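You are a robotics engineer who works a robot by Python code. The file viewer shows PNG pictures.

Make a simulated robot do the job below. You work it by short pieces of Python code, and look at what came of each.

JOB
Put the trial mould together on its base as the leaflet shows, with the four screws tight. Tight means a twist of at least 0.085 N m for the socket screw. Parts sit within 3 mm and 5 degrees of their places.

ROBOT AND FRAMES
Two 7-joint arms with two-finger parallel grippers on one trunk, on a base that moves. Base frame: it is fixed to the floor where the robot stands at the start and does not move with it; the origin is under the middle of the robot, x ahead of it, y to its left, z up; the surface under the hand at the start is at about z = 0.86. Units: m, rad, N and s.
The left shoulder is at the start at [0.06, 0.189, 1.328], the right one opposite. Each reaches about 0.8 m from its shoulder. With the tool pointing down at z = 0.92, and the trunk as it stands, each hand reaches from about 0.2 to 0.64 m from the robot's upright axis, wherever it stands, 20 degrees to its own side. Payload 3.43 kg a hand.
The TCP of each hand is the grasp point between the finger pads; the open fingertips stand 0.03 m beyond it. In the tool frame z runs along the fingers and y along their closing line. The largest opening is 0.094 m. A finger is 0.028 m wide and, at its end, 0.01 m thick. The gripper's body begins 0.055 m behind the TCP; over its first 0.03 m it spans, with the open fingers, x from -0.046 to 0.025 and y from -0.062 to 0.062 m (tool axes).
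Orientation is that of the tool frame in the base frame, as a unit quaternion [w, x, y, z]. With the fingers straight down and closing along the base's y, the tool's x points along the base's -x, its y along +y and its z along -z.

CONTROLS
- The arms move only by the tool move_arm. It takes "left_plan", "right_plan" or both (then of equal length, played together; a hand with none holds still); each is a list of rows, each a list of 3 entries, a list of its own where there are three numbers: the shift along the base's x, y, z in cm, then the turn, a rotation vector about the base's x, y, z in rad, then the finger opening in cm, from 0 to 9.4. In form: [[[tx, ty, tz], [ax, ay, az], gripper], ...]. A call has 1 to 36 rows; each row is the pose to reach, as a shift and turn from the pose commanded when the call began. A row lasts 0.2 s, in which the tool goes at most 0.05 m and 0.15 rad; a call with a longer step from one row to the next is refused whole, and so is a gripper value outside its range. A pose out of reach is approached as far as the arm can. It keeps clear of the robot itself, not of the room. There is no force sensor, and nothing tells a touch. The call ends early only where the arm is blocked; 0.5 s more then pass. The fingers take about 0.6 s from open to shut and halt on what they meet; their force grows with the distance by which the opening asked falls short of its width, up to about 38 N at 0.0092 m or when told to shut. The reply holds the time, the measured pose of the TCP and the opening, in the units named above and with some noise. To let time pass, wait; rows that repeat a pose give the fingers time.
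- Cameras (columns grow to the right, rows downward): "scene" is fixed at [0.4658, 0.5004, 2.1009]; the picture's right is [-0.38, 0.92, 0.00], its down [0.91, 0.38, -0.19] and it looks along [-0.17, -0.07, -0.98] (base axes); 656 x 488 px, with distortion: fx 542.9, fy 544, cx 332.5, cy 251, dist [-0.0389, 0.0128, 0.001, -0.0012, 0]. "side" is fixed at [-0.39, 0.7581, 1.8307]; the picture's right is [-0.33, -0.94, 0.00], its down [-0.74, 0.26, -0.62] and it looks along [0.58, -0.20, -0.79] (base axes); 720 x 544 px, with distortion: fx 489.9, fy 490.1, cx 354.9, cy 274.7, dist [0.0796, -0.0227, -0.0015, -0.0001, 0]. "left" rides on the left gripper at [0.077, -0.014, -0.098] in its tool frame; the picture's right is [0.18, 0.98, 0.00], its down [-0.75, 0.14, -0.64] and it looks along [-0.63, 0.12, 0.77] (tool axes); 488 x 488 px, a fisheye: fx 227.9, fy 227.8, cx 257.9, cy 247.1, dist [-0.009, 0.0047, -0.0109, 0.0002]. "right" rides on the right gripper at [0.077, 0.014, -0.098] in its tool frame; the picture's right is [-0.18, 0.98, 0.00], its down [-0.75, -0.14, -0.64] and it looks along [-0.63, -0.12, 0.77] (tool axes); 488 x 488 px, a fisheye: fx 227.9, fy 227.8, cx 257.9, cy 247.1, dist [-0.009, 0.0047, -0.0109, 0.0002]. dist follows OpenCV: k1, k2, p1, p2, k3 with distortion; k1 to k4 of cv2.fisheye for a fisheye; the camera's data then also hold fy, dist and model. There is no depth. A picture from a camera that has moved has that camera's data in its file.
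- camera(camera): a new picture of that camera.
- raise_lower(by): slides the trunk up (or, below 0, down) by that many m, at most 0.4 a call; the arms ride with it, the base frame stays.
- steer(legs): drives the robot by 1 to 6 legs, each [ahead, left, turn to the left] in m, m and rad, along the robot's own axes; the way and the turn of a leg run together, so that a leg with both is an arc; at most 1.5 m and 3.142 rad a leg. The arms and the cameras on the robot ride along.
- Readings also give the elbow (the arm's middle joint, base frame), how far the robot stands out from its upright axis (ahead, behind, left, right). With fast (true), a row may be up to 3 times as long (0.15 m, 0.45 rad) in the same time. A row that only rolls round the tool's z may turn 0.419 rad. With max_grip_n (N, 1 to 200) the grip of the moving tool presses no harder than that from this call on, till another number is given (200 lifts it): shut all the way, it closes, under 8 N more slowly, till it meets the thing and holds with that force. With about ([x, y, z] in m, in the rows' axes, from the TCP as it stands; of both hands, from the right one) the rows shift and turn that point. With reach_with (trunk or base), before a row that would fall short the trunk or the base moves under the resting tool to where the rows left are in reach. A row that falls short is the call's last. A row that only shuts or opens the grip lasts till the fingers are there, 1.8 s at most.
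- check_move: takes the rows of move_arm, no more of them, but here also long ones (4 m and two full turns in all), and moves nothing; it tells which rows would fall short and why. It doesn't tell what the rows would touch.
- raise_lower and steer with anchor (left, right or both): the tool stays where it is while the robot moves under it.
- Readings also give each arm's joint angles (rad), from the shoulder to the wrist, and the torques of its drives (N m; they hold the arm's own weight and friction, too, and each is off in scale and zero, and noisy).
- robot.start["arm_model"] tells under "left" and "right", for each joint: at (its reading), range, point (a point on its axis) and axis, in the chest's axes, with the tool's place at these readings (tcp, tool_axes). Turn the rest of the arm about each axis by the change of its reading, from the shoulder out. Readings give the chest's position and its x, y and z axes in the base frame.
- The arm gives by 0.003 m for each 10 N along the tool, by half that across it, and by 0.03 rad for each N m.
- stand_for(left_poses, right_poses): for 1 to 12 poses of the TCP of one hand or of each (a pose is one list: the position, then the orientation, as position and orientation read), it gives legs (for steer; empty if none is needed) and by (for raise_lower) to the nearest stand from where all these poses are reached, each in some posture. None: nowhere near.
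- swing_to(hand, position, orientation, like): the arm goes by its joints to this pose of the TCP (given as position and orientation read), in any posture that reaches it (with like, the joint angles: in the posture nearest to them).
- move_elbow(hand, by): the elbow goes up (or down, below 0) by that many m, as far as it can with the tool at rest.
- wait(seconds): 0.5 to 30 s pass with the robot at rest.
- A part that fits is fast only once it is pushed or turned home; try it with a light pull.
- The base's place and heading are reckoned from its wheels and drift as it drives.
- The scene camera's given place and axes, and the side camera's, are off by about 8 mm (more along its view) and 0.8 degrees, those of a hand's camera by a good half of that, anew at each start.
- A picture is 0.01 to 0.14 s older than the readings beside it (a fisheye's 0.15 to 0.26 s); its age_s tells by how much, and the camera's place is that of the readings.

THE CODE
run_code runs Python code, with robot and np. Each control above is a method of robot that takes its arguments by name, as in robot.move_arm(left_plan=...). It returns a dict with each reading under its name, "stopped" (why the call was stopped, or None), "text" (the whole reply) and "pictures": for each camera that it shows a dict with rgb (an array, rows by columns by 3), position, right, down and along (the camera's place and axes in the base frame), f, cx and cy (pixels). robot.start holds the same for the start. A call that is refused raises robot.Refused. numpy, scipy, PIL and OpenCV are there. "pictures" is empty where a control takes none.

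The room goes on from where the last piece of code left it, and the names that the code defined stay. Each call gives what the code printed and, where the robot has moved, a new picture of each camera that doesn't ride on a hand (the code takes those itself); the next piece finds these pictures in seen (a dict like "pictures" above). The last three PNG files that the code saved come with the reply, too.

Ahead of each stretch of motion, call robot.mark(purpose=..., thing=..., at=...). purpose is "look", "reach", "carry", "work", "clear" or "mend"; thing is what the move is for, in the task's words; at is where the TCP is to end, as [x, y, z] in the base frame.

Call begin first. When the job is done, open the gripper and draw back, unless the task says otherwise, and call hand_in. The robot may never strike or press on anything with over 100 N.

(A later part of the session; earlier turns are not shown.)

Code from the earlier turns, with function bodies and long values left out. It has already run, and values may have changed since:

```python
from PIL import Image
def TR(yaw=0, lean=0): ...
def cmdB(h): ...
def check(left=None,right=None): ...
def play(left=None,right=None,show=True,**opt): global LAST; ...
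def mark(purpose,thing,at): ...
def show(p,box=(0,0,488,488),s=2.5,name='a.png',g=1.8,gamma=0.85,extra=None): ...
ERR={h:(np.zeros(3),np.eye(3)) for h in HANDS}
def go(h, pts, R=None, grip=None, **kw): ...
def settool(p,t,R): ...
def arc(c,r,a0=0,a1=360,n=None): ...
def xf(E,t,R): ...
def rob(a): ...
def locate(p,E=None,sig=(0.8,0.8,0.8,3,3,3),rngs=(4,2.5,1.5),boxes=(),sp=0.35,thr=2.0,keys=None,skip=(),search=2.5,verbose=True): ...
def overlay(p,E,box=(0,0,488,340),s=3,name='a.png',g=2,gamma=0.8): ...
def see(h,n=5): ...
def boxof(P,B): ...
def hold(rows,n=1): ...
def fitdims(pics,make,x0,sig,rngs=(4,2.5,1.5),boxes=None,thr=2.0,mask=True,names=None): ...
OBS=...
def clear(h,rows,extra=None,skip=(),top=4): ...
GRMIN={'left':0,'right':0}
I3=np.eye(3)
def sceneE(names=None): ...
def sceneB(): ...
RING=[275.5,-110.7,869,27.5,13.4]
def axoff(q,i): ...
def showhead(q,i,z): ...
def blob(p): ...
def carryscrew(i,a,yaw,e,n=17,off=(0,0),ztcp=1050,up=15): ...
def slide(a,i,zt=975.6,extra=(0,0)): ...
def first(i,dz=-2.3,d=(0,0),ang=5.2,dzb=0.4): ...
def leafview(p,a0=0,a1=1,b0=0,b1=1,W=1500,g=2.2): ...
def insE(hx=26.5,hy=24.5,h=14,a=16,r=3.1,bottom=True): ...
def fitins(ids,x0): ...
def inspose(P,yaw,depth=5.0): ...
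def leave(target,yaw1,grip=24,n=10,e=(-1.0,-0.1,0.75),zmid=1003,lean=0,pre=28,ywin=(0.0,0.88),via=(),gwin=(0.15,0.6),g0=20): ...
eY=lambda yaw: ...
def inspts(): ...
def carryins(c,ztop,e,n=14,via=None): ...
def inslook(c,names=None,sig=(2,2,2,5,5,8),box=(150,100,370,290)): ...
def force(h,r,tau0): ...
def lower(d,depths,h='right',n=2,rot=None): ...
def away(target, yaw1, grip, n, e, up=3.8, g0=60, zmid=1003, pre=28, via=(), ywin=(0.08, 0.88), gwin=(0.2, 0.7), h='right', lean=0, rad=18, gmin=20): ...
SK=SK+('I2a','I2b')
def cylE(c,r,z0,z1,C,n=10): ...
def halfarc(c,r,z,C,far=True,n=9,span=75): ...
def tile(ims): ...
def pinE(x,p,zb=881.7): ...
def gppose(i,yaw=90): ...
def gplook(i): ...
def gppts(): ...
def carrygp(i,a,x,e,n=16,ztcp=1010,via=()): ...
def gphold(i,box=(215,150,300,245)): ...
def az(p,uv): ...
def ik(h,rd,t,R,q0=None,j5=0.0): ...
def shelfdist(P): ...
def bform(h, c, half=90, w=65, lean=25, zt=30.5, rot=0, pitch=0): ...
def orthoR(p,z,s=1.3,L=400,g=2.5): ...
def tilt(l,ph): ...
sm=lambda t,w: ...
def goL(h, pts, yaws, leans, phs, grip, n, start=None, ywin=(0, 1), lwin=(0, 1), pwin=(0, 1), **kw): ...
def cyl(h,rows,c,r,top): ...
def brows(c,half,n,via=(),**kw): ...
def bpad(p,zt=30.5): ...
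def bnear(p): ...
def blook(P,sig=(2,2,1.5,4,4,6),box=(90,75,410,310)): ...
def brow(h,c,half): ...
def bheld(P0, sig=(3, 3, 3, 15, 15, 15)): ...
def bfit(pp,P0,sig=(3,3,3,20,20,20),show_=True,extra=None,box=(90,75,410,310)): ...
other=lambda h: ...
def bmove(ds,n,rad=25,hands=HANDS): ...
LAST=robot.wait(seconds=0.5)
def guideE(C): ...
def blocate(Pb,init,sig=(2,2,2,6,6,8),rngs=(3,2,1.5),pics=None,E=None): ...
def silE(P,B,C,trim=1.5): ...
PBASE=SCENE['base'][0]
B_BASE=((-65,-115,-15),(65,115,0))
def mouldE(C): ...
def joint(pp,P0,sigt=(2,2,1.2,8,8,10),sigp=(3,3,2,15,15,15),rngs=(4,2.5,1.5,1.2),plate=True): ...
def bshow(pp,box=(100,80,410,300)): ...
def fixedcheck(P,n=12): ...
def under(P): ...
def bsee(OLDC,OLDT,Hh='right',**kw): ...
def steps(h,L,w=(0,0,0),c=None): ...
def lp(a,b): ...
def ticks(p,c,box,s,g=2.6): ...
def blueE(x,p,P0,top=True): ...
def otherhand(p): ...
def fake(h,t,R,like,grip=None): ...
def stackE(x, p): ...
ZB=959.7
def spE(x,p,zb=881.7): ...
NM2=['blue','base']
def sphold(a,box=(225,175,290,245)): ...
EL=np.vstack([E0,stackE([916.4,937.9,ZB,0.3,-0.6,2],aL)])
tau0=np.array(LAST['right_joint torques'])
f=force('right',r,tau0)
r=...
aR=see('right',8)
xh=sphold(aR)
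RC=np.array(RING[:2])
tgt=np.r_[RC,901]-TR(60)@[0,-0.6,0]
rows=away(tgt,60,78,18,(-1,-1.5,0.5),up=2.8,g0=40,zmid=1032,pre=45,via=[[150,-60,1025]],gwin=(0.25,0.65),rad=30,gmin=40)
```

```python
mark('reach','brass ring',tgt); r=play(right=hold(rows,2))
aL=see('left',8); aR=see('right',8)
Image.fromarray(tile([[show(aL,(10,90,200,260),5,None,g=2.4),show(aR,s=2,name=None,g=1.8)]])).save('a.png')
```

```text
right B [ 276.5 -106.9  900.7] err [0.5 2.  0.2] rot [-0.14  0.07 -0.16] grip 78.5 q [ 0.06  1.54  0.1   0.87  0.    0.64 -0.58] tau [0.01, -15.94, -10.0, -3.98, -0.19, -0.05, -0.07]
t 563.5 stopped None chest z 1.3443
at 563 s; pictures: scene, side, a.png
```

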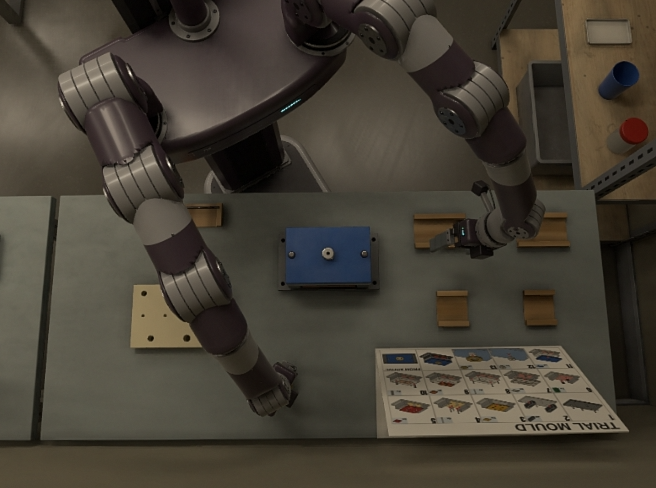

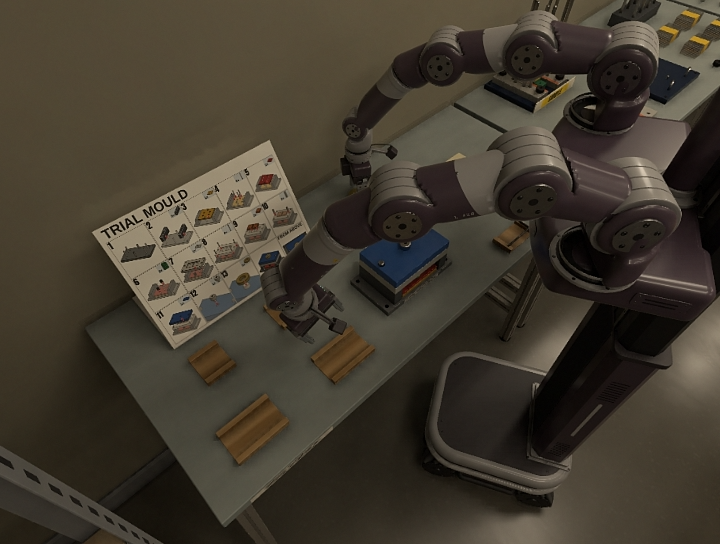

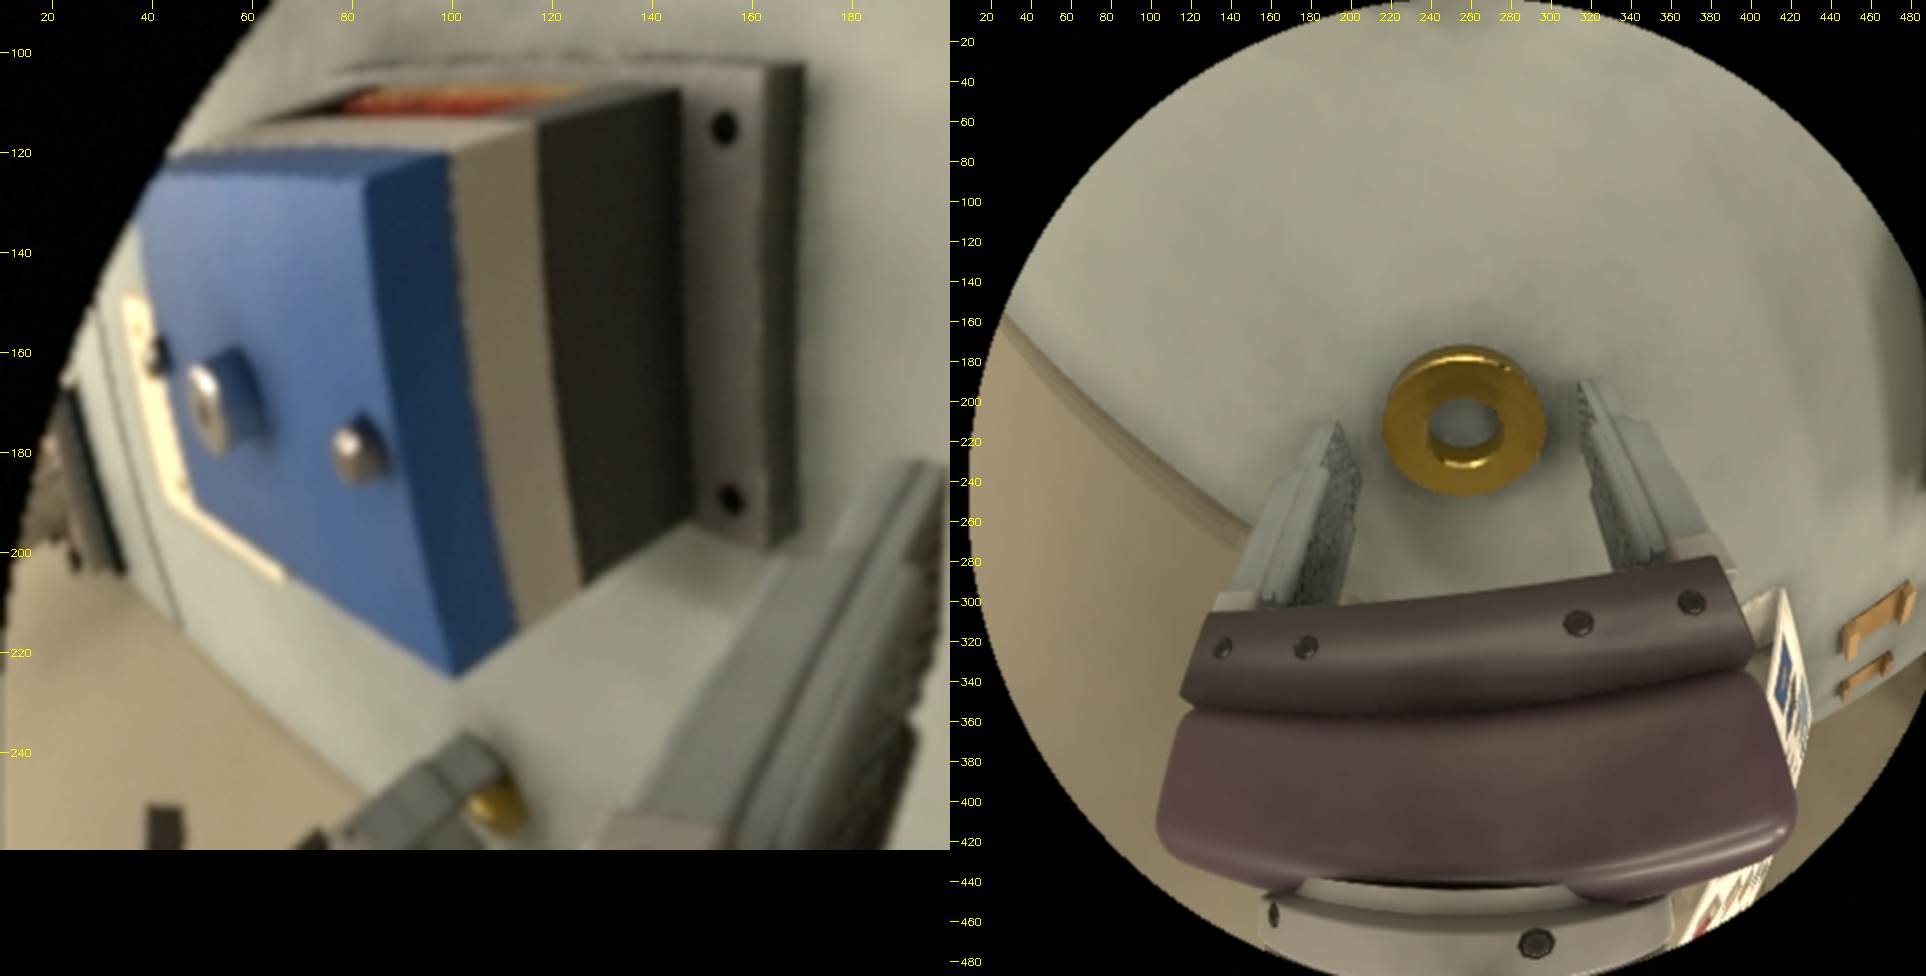

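```python
def ringE(x,p,zb=857.2):
    c=x[:2]; C=p['Cc']; ro,ri,h=x[2:5]
    return np.vstack([halfarc(c,ro-0.3,zb+h-0.4,C,True,36,80),halfarc(c,ro-0.2,zb+0.4,C,False,30,68),halfarc(c,ri+0.2,zb+h-0.4,C,False,18,62),halfarc(c,ri+0.2,zb+0.3,C,True,16,52)])
t,R=aR['tool']; settool(aR,np.r_[t[:2],900.7],R)
xr=fitdims([aR],ringE,[*RC,27.5,13.6,12],(3,3,1,1,1.5),rngs=(5,3,1.5,1.2))
Image.fromarray(overlay(aR,ringE(xr,aR),(205,160,310,255),11,None,g=2.2)).save('a.png')
t,R=aR['tool']; print(t,'in hand',((np.r_[xr[:2],857.2]-t)@R).round(2))
```

```text
dims [ 275.13 -109.54   27.82   13.09   11.92] +- [0.16 0.18 0.21 0.16 0.58] n [99] med 0.12
[ 274.9804 -110.4     900.7   ] in hand [-0.82  0.3  43.5 ]
at 563 s; pictures: a.png
```

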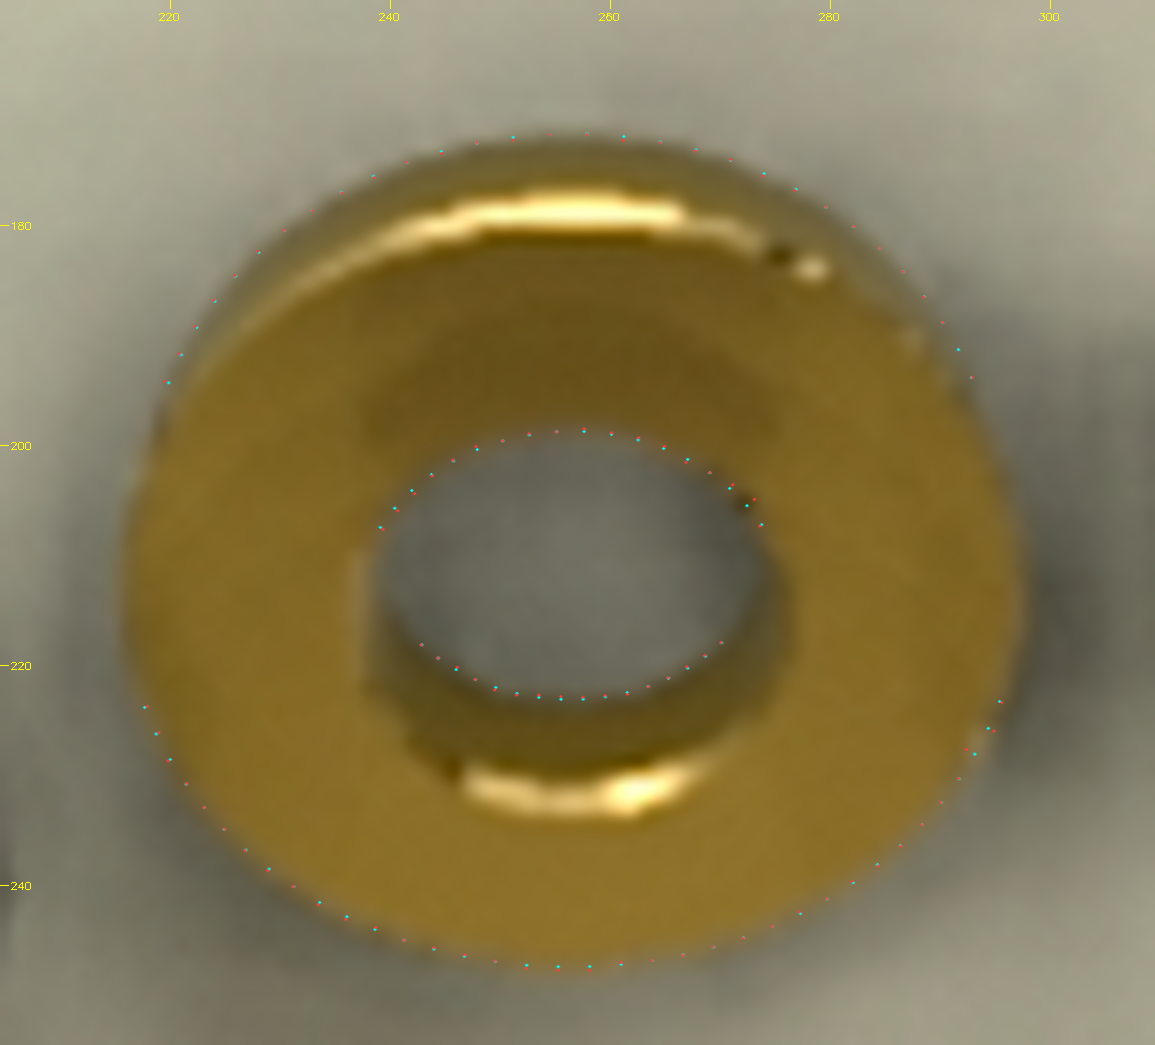

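```python
t,R=cmdB('right'); tt,RR=aR['tool']; d=np.r_[xr[:2],894]-TR(60)@[0,-0.6,0]-tt; print('shift',d.round(2))
r1=[(t+d*0.7,R,66),(t+d,R,62),(t+d,R,0)]
OBS.pop('ring'); GRMIN['right']=55; ERR['right']=(np.array([-0.6,-1.2,0.5]),I3); s=t+d+ERR['right'][0]; end=np.r_[0.45,-0.45,1015.5]-TR(60)@[0,-0.6,0]
r2=go('right',[s+[0,0,45],[130,-52,1030],end+[0,0,18],end],None,0,n=16,start=r1[-1],rad=30)
RPP=np.array([[28*np.cos(a),28*np.sin(a)-0.6,z] for z in(24.7,36.7) for a in np.linspace(0,6.28,24)])
clear('right',r2,RPP,skip=('table',),top=5); check(right=r1+r2); print([x[0].round().tolist() for x in r2])
mark('reach','brass ring',t+d); r=play(right=r1)
if 0.051<r['right_gripper_width']<0.058 and not r['stopped']:
    mark('carry','brass ring',end); r=play(right=hold(r2,2))
    aL=see('left',8); aR=see('right',8)
    Image.fromarray(tile([[show(aL,(10,90,200,260),5,None,g=2.4),show(aR,(110,60,410,310),3.4,None,g=2.2)]])).save('a.png')
```

```text
shift [-0.37  1.16 -6.7 ]
right 16 rows; nearest: [('sprue', (10.2, 15)), ('blue', (18.8, 15)), ('ins1', (34.8, 15)), ('ins2', (34.8, 15)), ('pin2', (35.3, 15))]
every row is in reach
[[276.0, -108.0, 895.0], [276.0, -108.0, 903.0], [274.0, -107.0, 920.0], [260.0, -102.0, 942.0], [237.0, -93.0, 962.0], [211.0, -82.0, 979.0], [185.0, -72.0, 995.0], [159.0, -62.0, 1012.0], [131.0, -51.0, 1024.0], [101.0, -39.0, 1029.0], [71.0, -27.0, 1031.0], [41.0, -15.0, 1032.0], [17.0, -5.0, 1029.0], [2.0, 0.0, 1023.0], [1.0, 1.0, 1016.0], [1.0, 1.0, 1015.0]]
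right B [ 275.5 -107.3  894.8] err [-0.1  0.5  1. ] rot [-0.18  0.18 -0.08] grip 53.7 q [ 0.06  1.57  0.09  0.83  0.    0.65 -0.58] tau [-0.44, -15.98, -9.68, -3.74, -0.13, -0.01, -0.04]
t 564.8 stopped None chest z 1.3443
right B [  -0.9    1.4 1016. ] err [-1.4  0.4  1. ] rot [-0.14  0.07 -0.08] grip 53.7 q [-0.56  0.81  0.42  1.66  0.    0.26  0.04] tau [-0.56, -13.02, -8.51, -2.26, -0.23, -0.15, 0.0]
t 569.2 stopped None chest z 1.3446
at 569 s; pictures: scene, side, a.png
```

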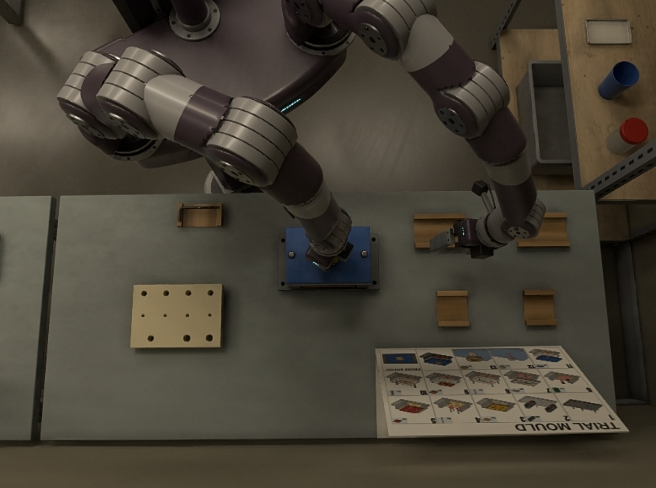

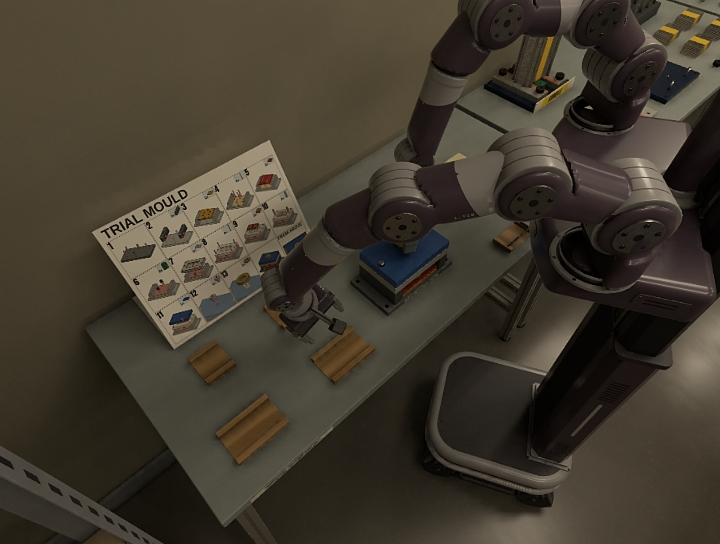

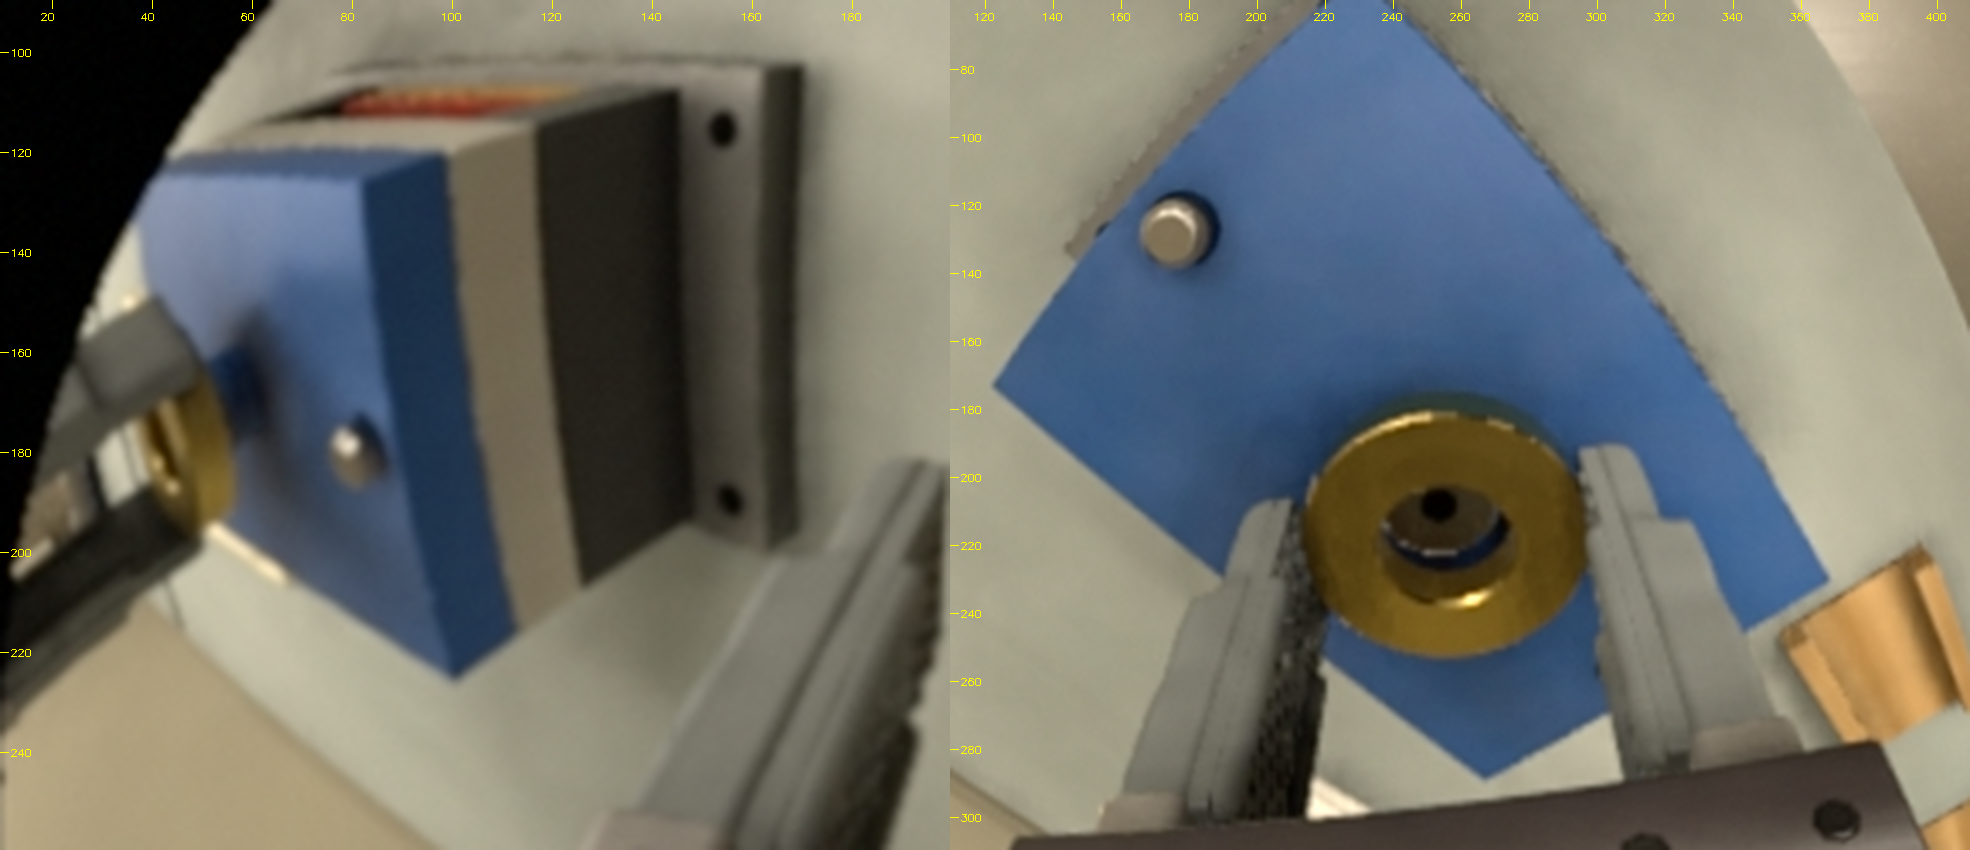

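```python
def ringhold(a,box=(205,160,305,260),bush=True):
    t,R=a['tool']; hb=[(t+R@[0,-0.6,0],R,(-29,-29,23),(29,29,38))]
    E=sceneE(NM2); locate(a,E,sig=(2,2,1.0,3,3,5),boxes=sceneB()+hb,skip=SK); t,R=a['tool']; im=overlay(a,E,(100,40,410,310),3.0,None,g=2.2)
    def mk(x,p):
        C=R.T@(p['Cc']-t); c=x[:2]; ro,ri,zb=x[2:5]; h=12
        return xf(np.vstack([halfarc(c,ro-0.3,zb-h+0.4,C,True,36,62),halfarc(c,ro-0.2,zb-0.4,C,False,24,50),halfarc(c,ri+0.2,zb-h+0.4,C,False,18,62),halfarc(c,ri+0.2,zb-0.3,C,True,16,50)]),t,R)
    x=fitdims([a],mk,[0,-0.6,27.8,13.1,36.7],(1.5,0.7,0.15,0.15,0.7),rngs=(2.5,1.5,1.2),mask=False); ep=a['edgepts']
    b=fitdims([a],lambda x,p: arc((x[0],x[1],974.3),x[2],n=20),[0.5,-0.4,3.62],(1.5,1.5,0.15),rngs=(2.5,1.5,1.2),mask=False); a['edgepts']=np.vstack([ep,a['edgepts']])
    ax=t+R@[x[0],x[1],x[4]]; print('ring underside centre',ax.round(2),'bush',b[:2].round(2),'shift',(b[:2]-ax[:2]).round(2))
    Image.fromarray(tile([[im,overlay(a,np.vstack([mk(x,a),arc((b[0],b[1],974.3),b[2],n=20),halfarc(b[:2],12.5,973.9,a['Cc'],True,14,60)]),box,10,None,g=2.4)]])).save('a.png'); return x,b,ax
xg,bb,ax=ringhold(aR)
```

```text
right 246 moved [-1.1   0.75  0.31 -1.77  2.33 -4.73] +- [0.13 0.15 0.13 1.38 1.35 0.93] {} edges 315 0.19
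   tool [  -1.17    0.6  1015.81] [-0.02  0.17 59.73] err [-1.7  -0.45  0.81] [-1.8  2.3 -4.7]
dims [ 0.08 -0.33 27.83 13.03 36.75] +- [0.31 0.13 0.11 0.09 0.47] n [93] med 0.14
dims [ 0.14 -0.55  3.78] +- [0.19 0.2  0.1 ] n [20] med 0.17
ring underside centre [ -1.01   0.3  979.06] bush [ 0.14 -0.55] shift [ 1.15 -0.85]
at 569 s; pictures: a.png
```

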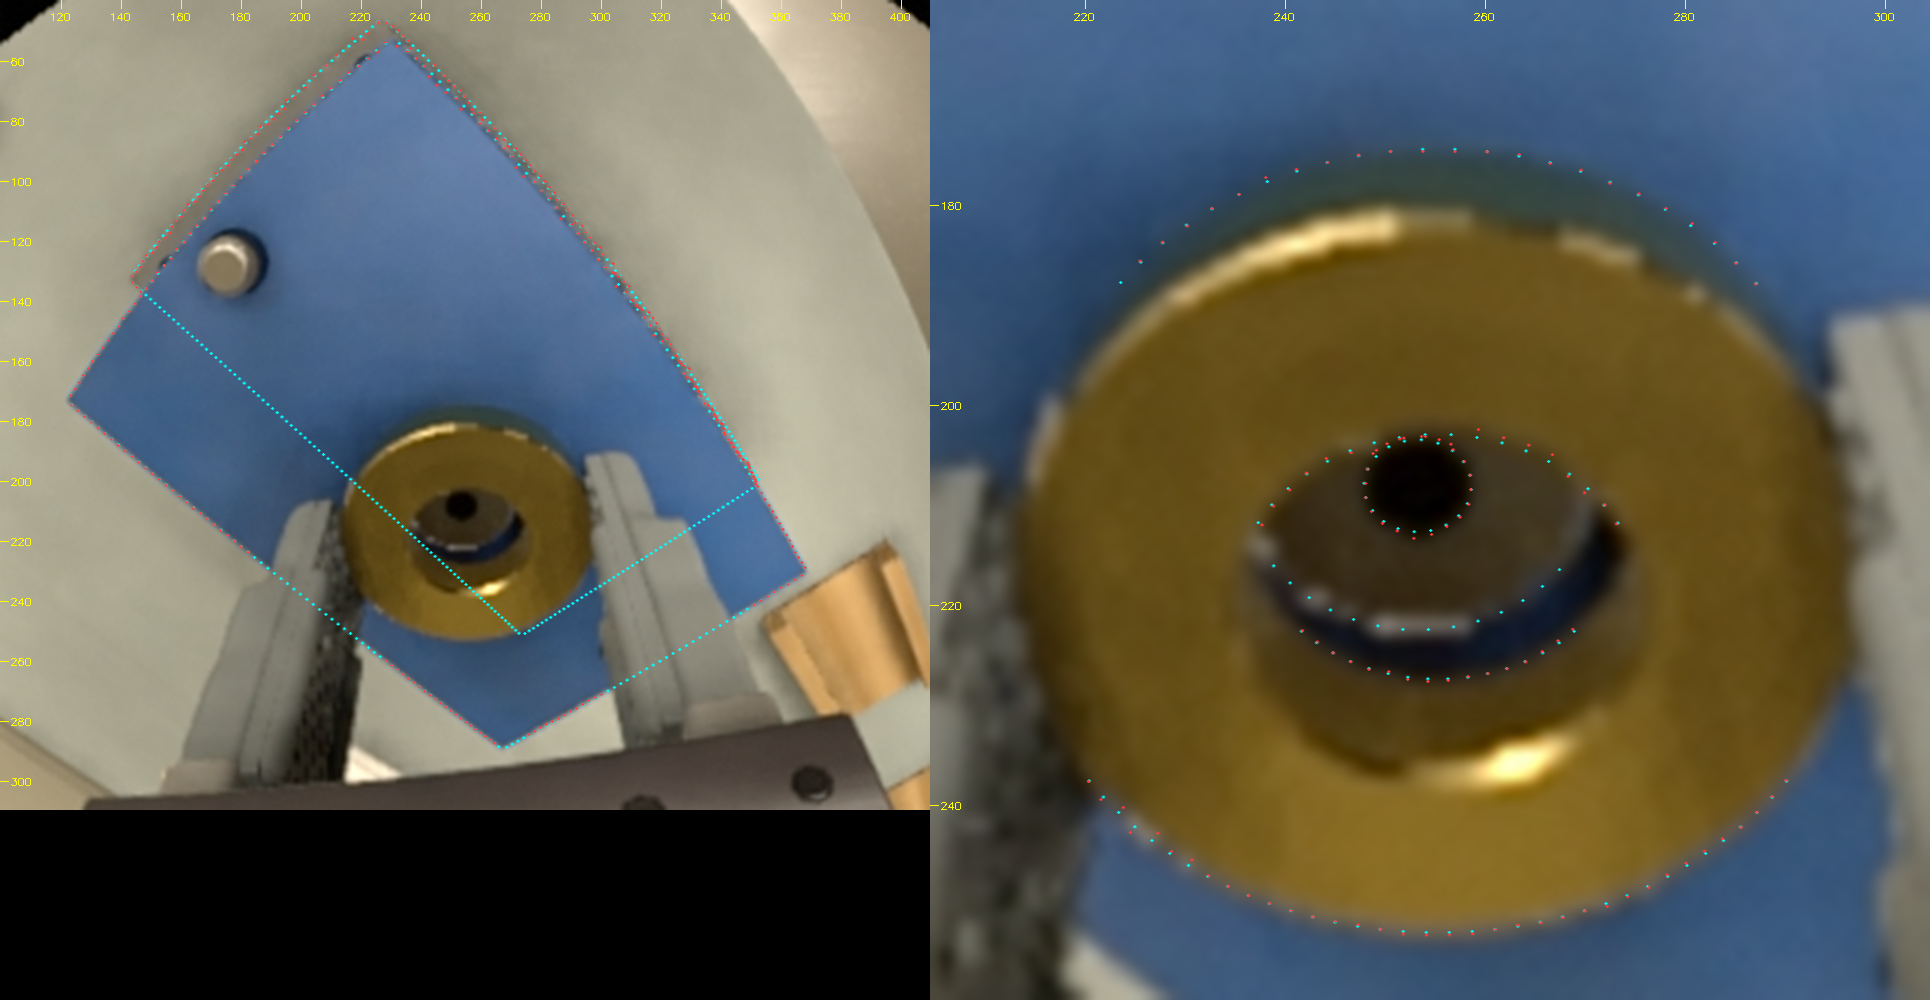

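```python
mark('carry','brass ring',[0.2,-0.5,996.5]); tau0=np.array(LAST['right_joint torques']); r=lower((0.5,-0.5),(3.4,))
aR=see('right',8); xg,bb,ax=ringhold(aR)
```

```text
right B [   1.1    2.1 1011.2] err [ 0.1  1.6 -0.4] rot [-0.14  0.07 -0.08] grip 53.7 q [-0.56  0.82  0.42  1.65  0.    0.25  0.04] tau [-0.67, -13.88, -8.61, -2.01, -0.23, -0.14, 0.02]
t 569.9 stopped None chest z 1.3446
force [-0.8 -0.9  2.9]
right 247 moved [ 0.43 -0.68  0.3  -1.22  1.52 -0.85] +- [0.14 0.15 0.13 1.37 1.42 0.95] {} edges 317 0.24
   tool [  -0.24   -0.59 1012.71] [-0.04  0.29 59.68] err [-1.27 -1.14  1.11] [-3.   3.8 -5.6]
dims [ 0.16 -0.29 27.82 13.19 36.55] +- [0.31 0.14 0.11 0.09 0.47] n [94] med 0.16
dims [ 0.2  -0.34  3.79] +- [0.18 0.18 0.1 ] n [20] med 0.15
ring underside centre [ -0.22  -0.97 976.16] bush [ 0.2  -0.34] shift [0.42 0.63]
at 570 s; pictures: scene, side, a.png
```

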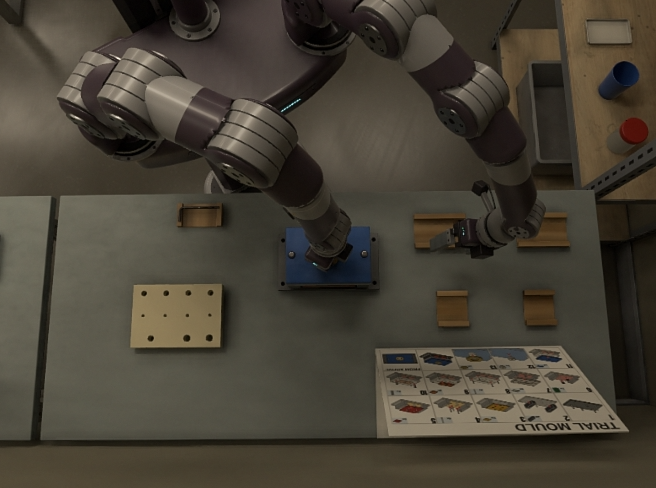

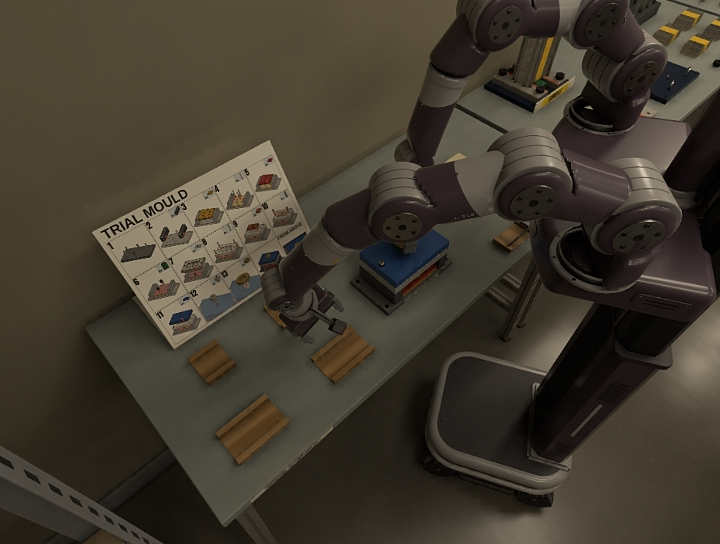

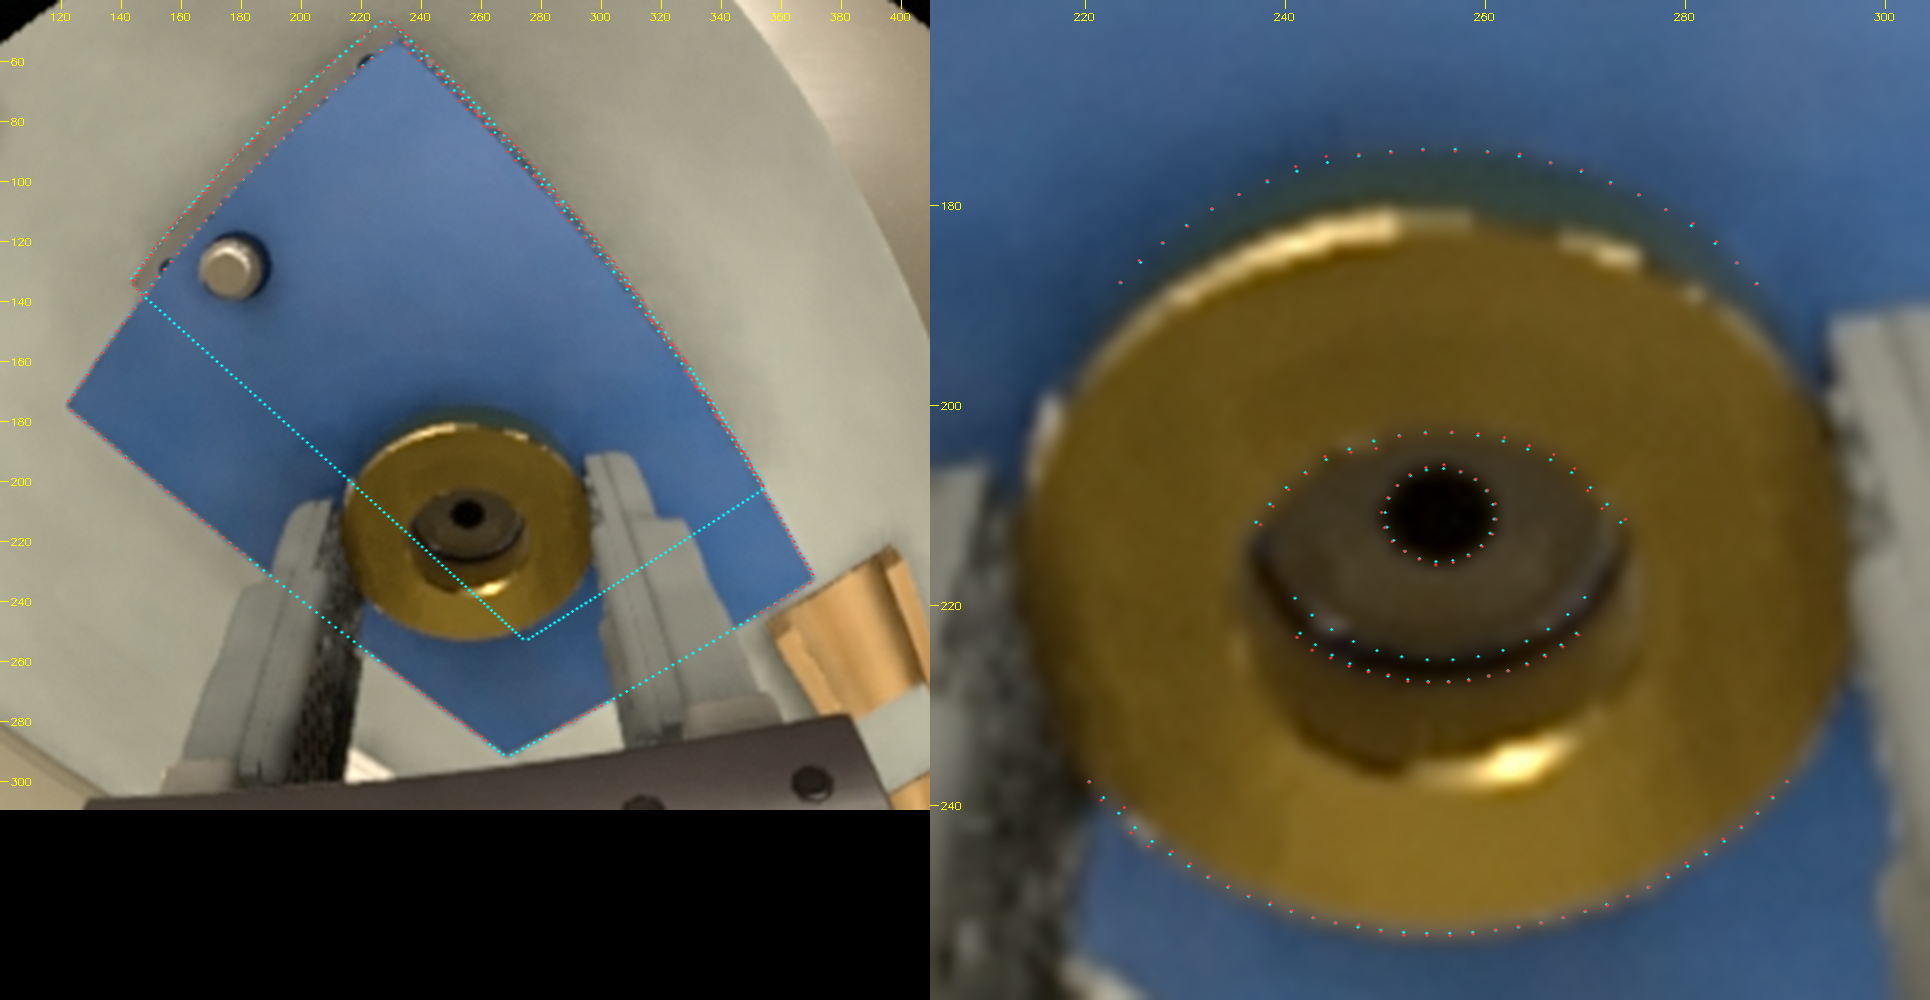

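```python
tau0=np.array(LAST['right_joint torques']); r=lower((0.3,0.45),(1,7),n=1)
f=force('right',r,tau0)
if f[2]>-7:
    mark('work','brass ring',[0.2,-0.5,996.3]); r=lower((0,0),(7,12.5)); print('total',force('right',r,tau0))
aR=see('right',8); a=aR; t,R=a['tool']; locate(a,sceneE(NM2),sig=(2,2,3.0,3,3,5),boxes=sceneB()+[(t+R@[0,-0.6,0],R,(-29,-29,23),(29,29,38))],skip=SK); xg,bb,ax=ringhold(aR)
```

```text
right B [   1.2    1.2 1004.8] err [-0.1  0.2  0.2] rot [-0.33  0.25 -0.08] grip 53.7 q [-0.56  0.84  0.42  1.63  0.    0.25  0.04] tau [-0.96, -14.59, -9.55, -2.72, -0.24, -0.6, 0.02]
t 570.7 stopped None chest z 1.3446
force [0.1 1.8 0.4]
right B [  1.    0.7 998.3] err [-0.4 -0.3  6.2] rot [-0.29  0.15 -0.08] grip 53.7 q [-0.56  0.86  0.43  1.61  0.    0.24  0.04] tau [-0.89, -9.37, -5.93, -2.36, -0.23, -1.18, 0.04]
t 571.7 stopped None chest z 1.3441
force [  1.2   2.  -16.4]
total [  1.4   3.8 -16. ]
right 248 moved [ 0.39 -0.46  5.1  -0.2   4.13  2.1 ] +- [0.11 0.13 0.14 1.36 1.21 0.88] {} edges 306 0.26
   tool [  0.44  -0.59 998.31] [ 0.07  0.51 59.8 ] err [-0.89 -1.59  6.21] [-3.2  8.  -3.5]
right 248 moved [ 0.1  -0.02  0.    0.04  1.17  0.21] +- [0.11 0.13 0.13 1.36 1.22 0.88] {} edges 306 0.27
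   tool [  0.54  -0.62 998.31] [ 0.11  0.57 59.81] err [-0.79 -1.62  6.21] [-3.2  9.1 -3.3]
dims [-0.1  -0.25 27.9  12.84 36.67] +- [0.31 0.15 0.11 0.13 0.48] n [79] med 0.13
dims [ 0.87 -0.47  3.65] +- [0.16 0.16 0.09] n [20] med 0.03
ring underside centre [  0.47  -0.77 961.64] bush [ 0.87 -0.47] shift [0.39 0.3 ]
at 572 s; pictures: scene, side, a.png
```

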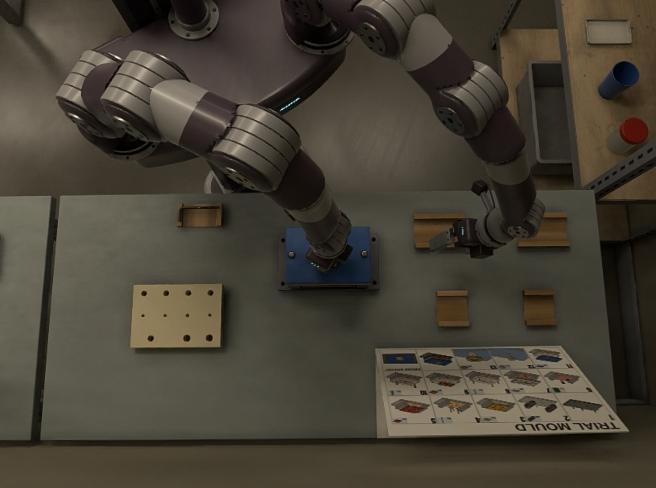

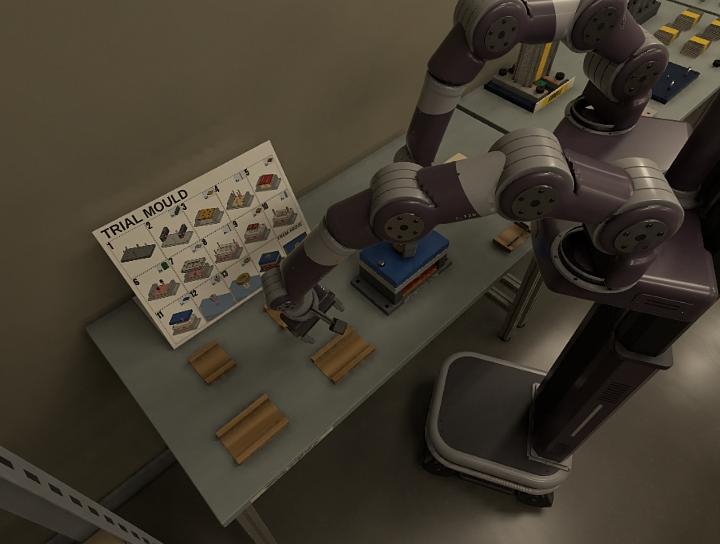

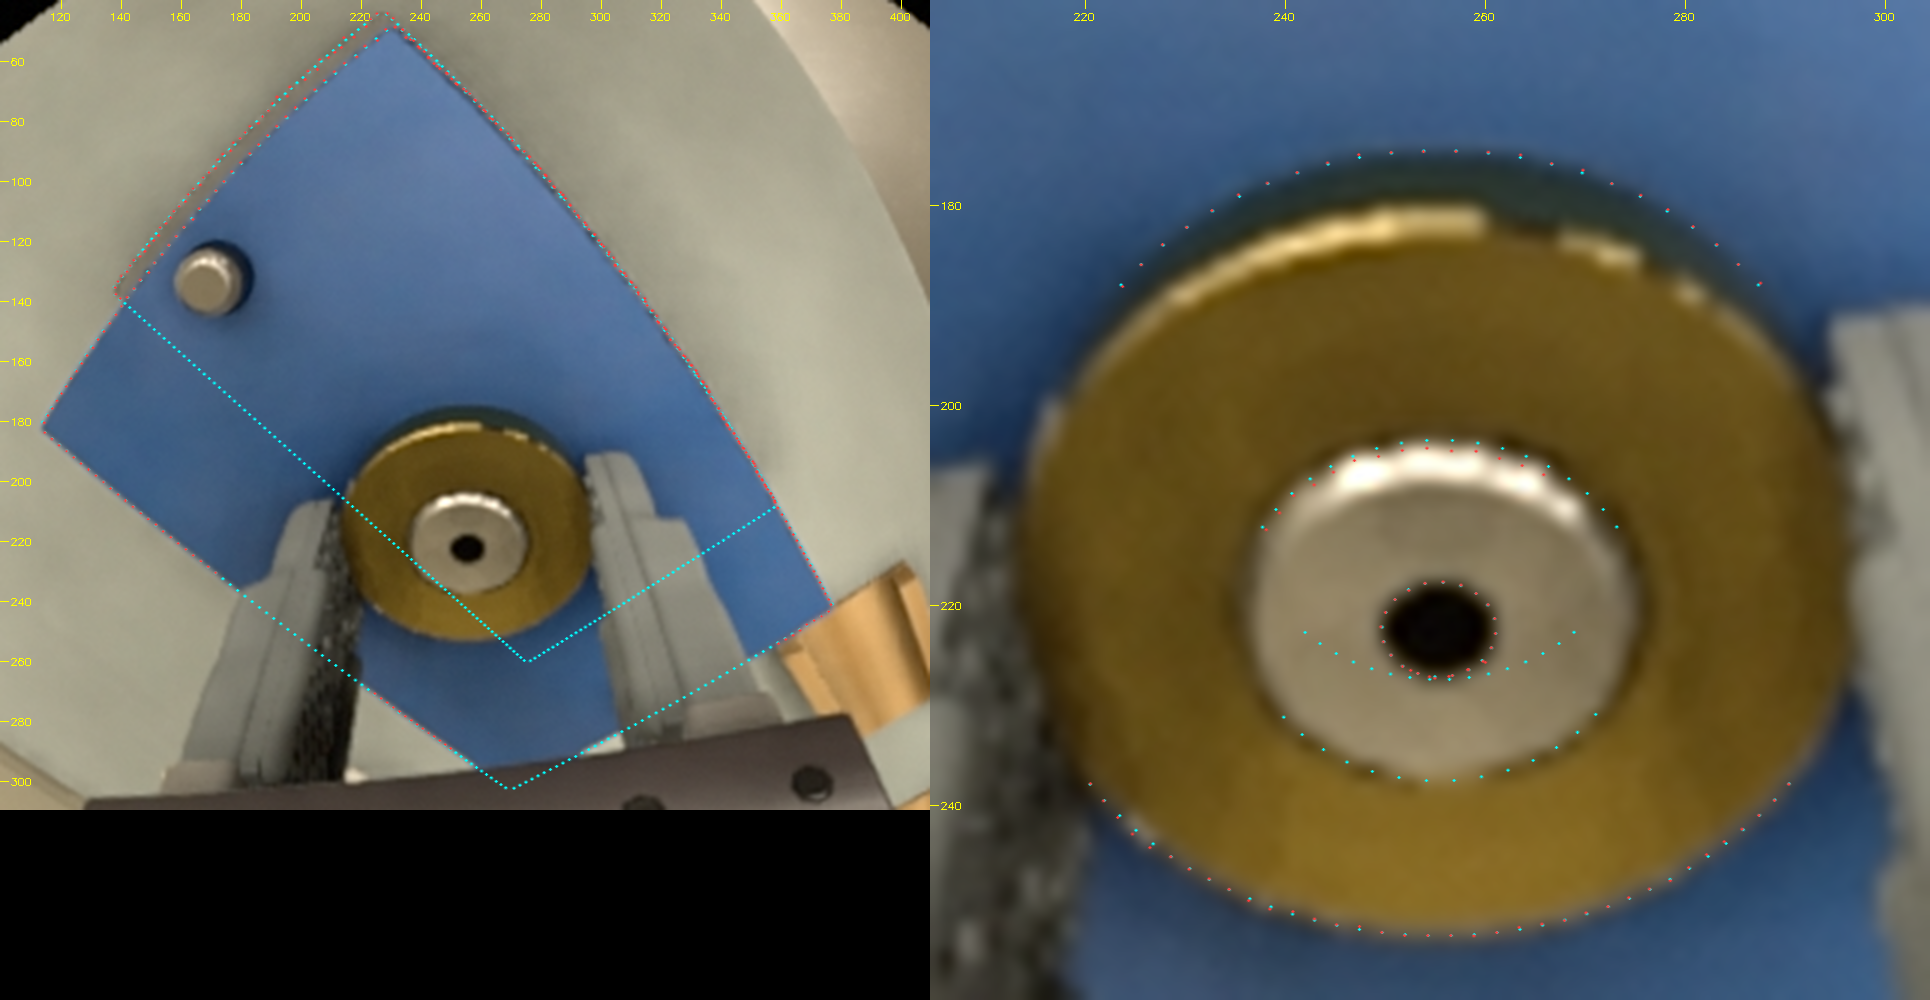

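```python
aL=see('left',16); t,R=aR['tool']
locate(aL,EL,sig=(3,3,1.5,8,8,8),boxes=[boxof(PBASE,B_BASE),(np.zeros(3),I3,(-58,-88,873),(58,88,957)),(t,R,(-30,-45,-60),(30,45,39))],skip=SK)
aL['edgepts']=[]
Es=np.vstack([halfarc((0.5,-0.6),27.6,z,aL['Cc'],False,14,85) for z in(ZB,973.6)])
Image.fromarray(tile([[overlay(aL,Es,(30,135,90,200),15,None,g=2.6),show(aL,(30,135,90,200),15,None,g=2.6)]])).save('a.png')
```

```text
left 249 moved [-0.75 -1.05  0.51 -0.07 -0.79 -0.53] +- [0.37 0.28 0.42 2.26 1.77 1.27] {'BH2': [0.3, -0.0], 'BH3': [0.1, 0.1]} edges 497 0.18
   tool [-22.73 276.45 968.01] [-22.14  -2.87   0.81] err [-3.43  2.45 -0.99] [-1.3 -1.5 -1.6]
at 572 s; pictures: a.png
```

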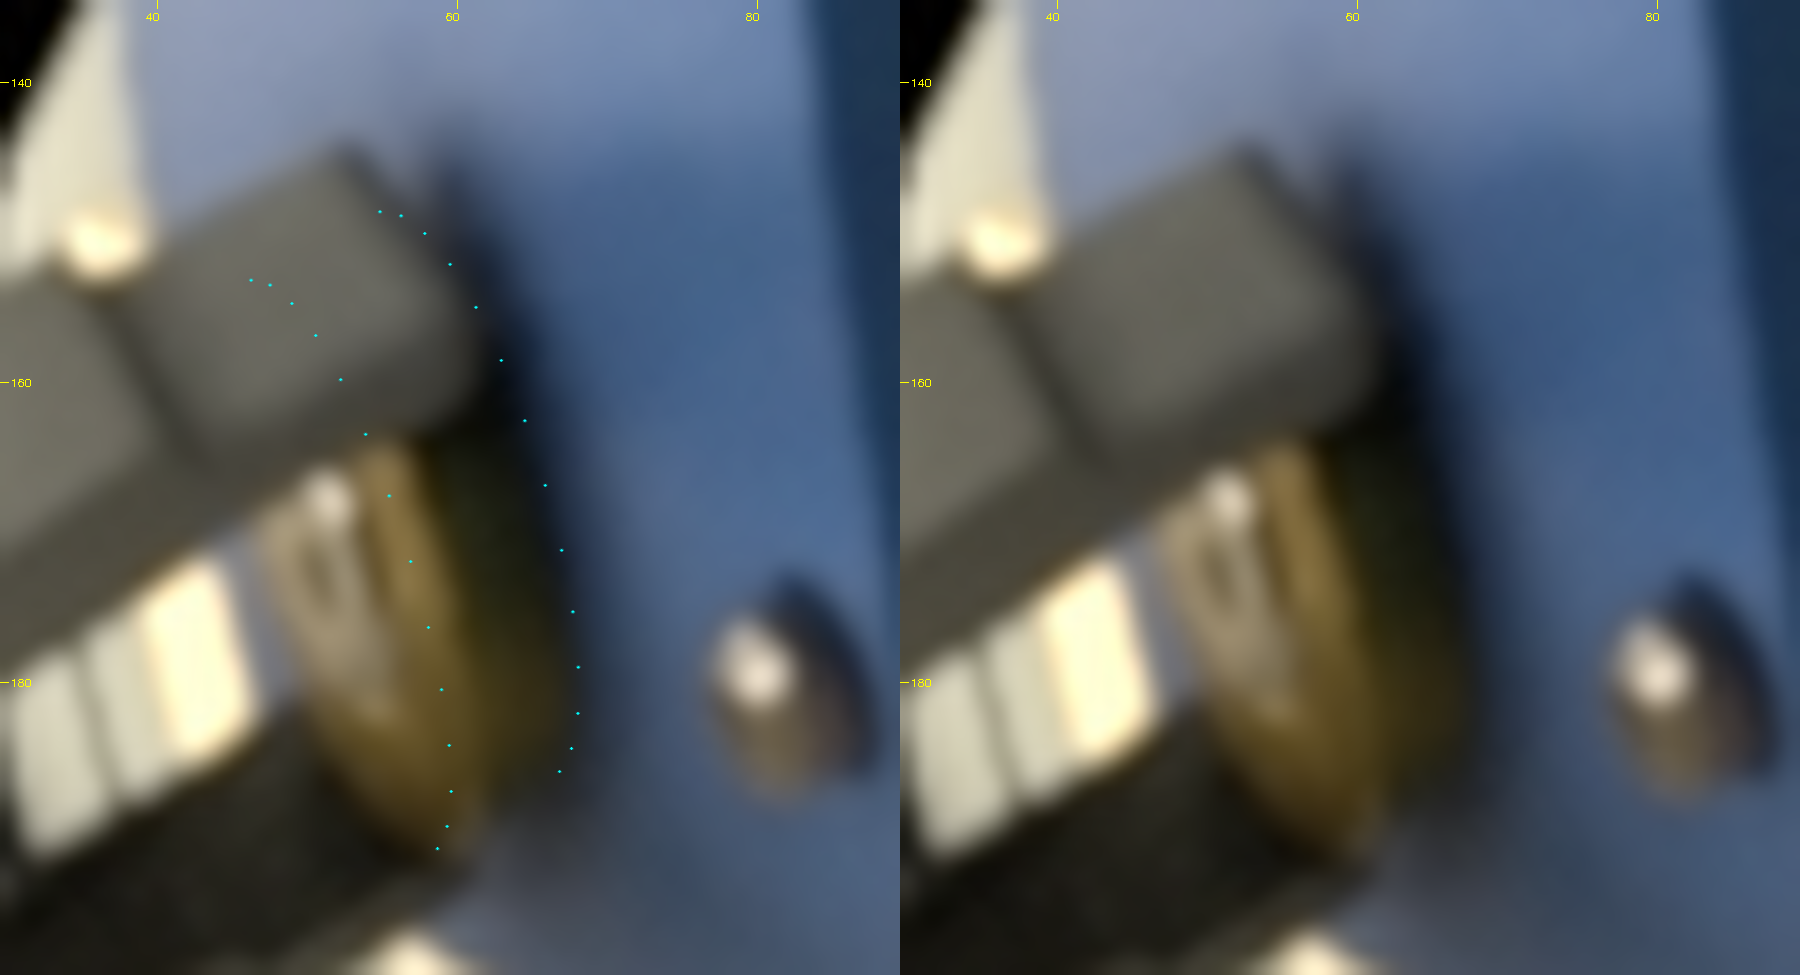

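```python
t,R=cmdB('right'); ERR['right']=(np.array([-0.9,-1.2,0.8]),I3); OBS['ring']=((-20,-20,960),(20,20,972))
rows=[(t+[0,0,5.2],R,0),(t+[0,0,5.2],R,70)]; s=rows[-1][0]+ERR['right'][0]; end=np.array([-70,-150,1085.])
rr=go('right',[s+[0,0,62],end],None,80,n=11,start=rows[-1],rad=28); GRMIN['right']=70; clear('right',rr,top=5); rows+=rr; check(right=rows); print([x[0].round().tolist() for x in rows])
mark('clear','brass ring',end); r=play(right=hold(rows,2))
aL=see('left',16); aR=see('right',12)
Image.fromarray(tile([[show(aL,(25,95,180,235),6,None,g=2.4),show(aR,(150,130,370,310),4.6,None,g=2.2)]])).save('a.png')
```

```text
right 11 rows; nearest: [('blue', (0.9, 0)), ('ring', (7.2, 0)), ('ins1', (16.9, 0)), ('ins2', (16.9, 0)), ('sprue', (17.1, 0))]
right hand would fall short: row 11, 12, 13 (row 11: the arm would meet the robot's body; short by 0.004 m and 0.0 rad; the last pose is in reach with the trunk moved by -0.1 m; with reach_with the robot looks for a place from which the rows are in reach)
[[1.0, 1.0, 997.0], [1.0, 1.0, 997.0], [1.0, 1.0, 1000.0], [1.0, 1.0, 1012.0], [1.0, 0.0, 1036.0], [-6.0, -15.0, 1057.0], [-18.0, -39.0, 1066.0], [-29.0, -65.0, 1070.0], [-41.0, -90.0, 1074.0], [-53.0, -115.0, 1079.0], [-63.0, -136.0, 1082.0], [-68.0, -147.0, 1084.0], [-69.0, -149.0, 1084.0]]
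right B [ -60.5 -130.  1082. ] err [ 8.6 18.8 -2.2] rot [-0.14  0.07 -0.08] grip 77.7 q [-0.53  0.35  0.6   2.21  0.02 -0.01 -0.  ] tau [-1.03, -7.41, -6.14, -1.02, -0.12, -0.18, -0.03]
t 575.1 stopped None chest z 1.3447
at 575 s; pictures: scene, side, a.png
```

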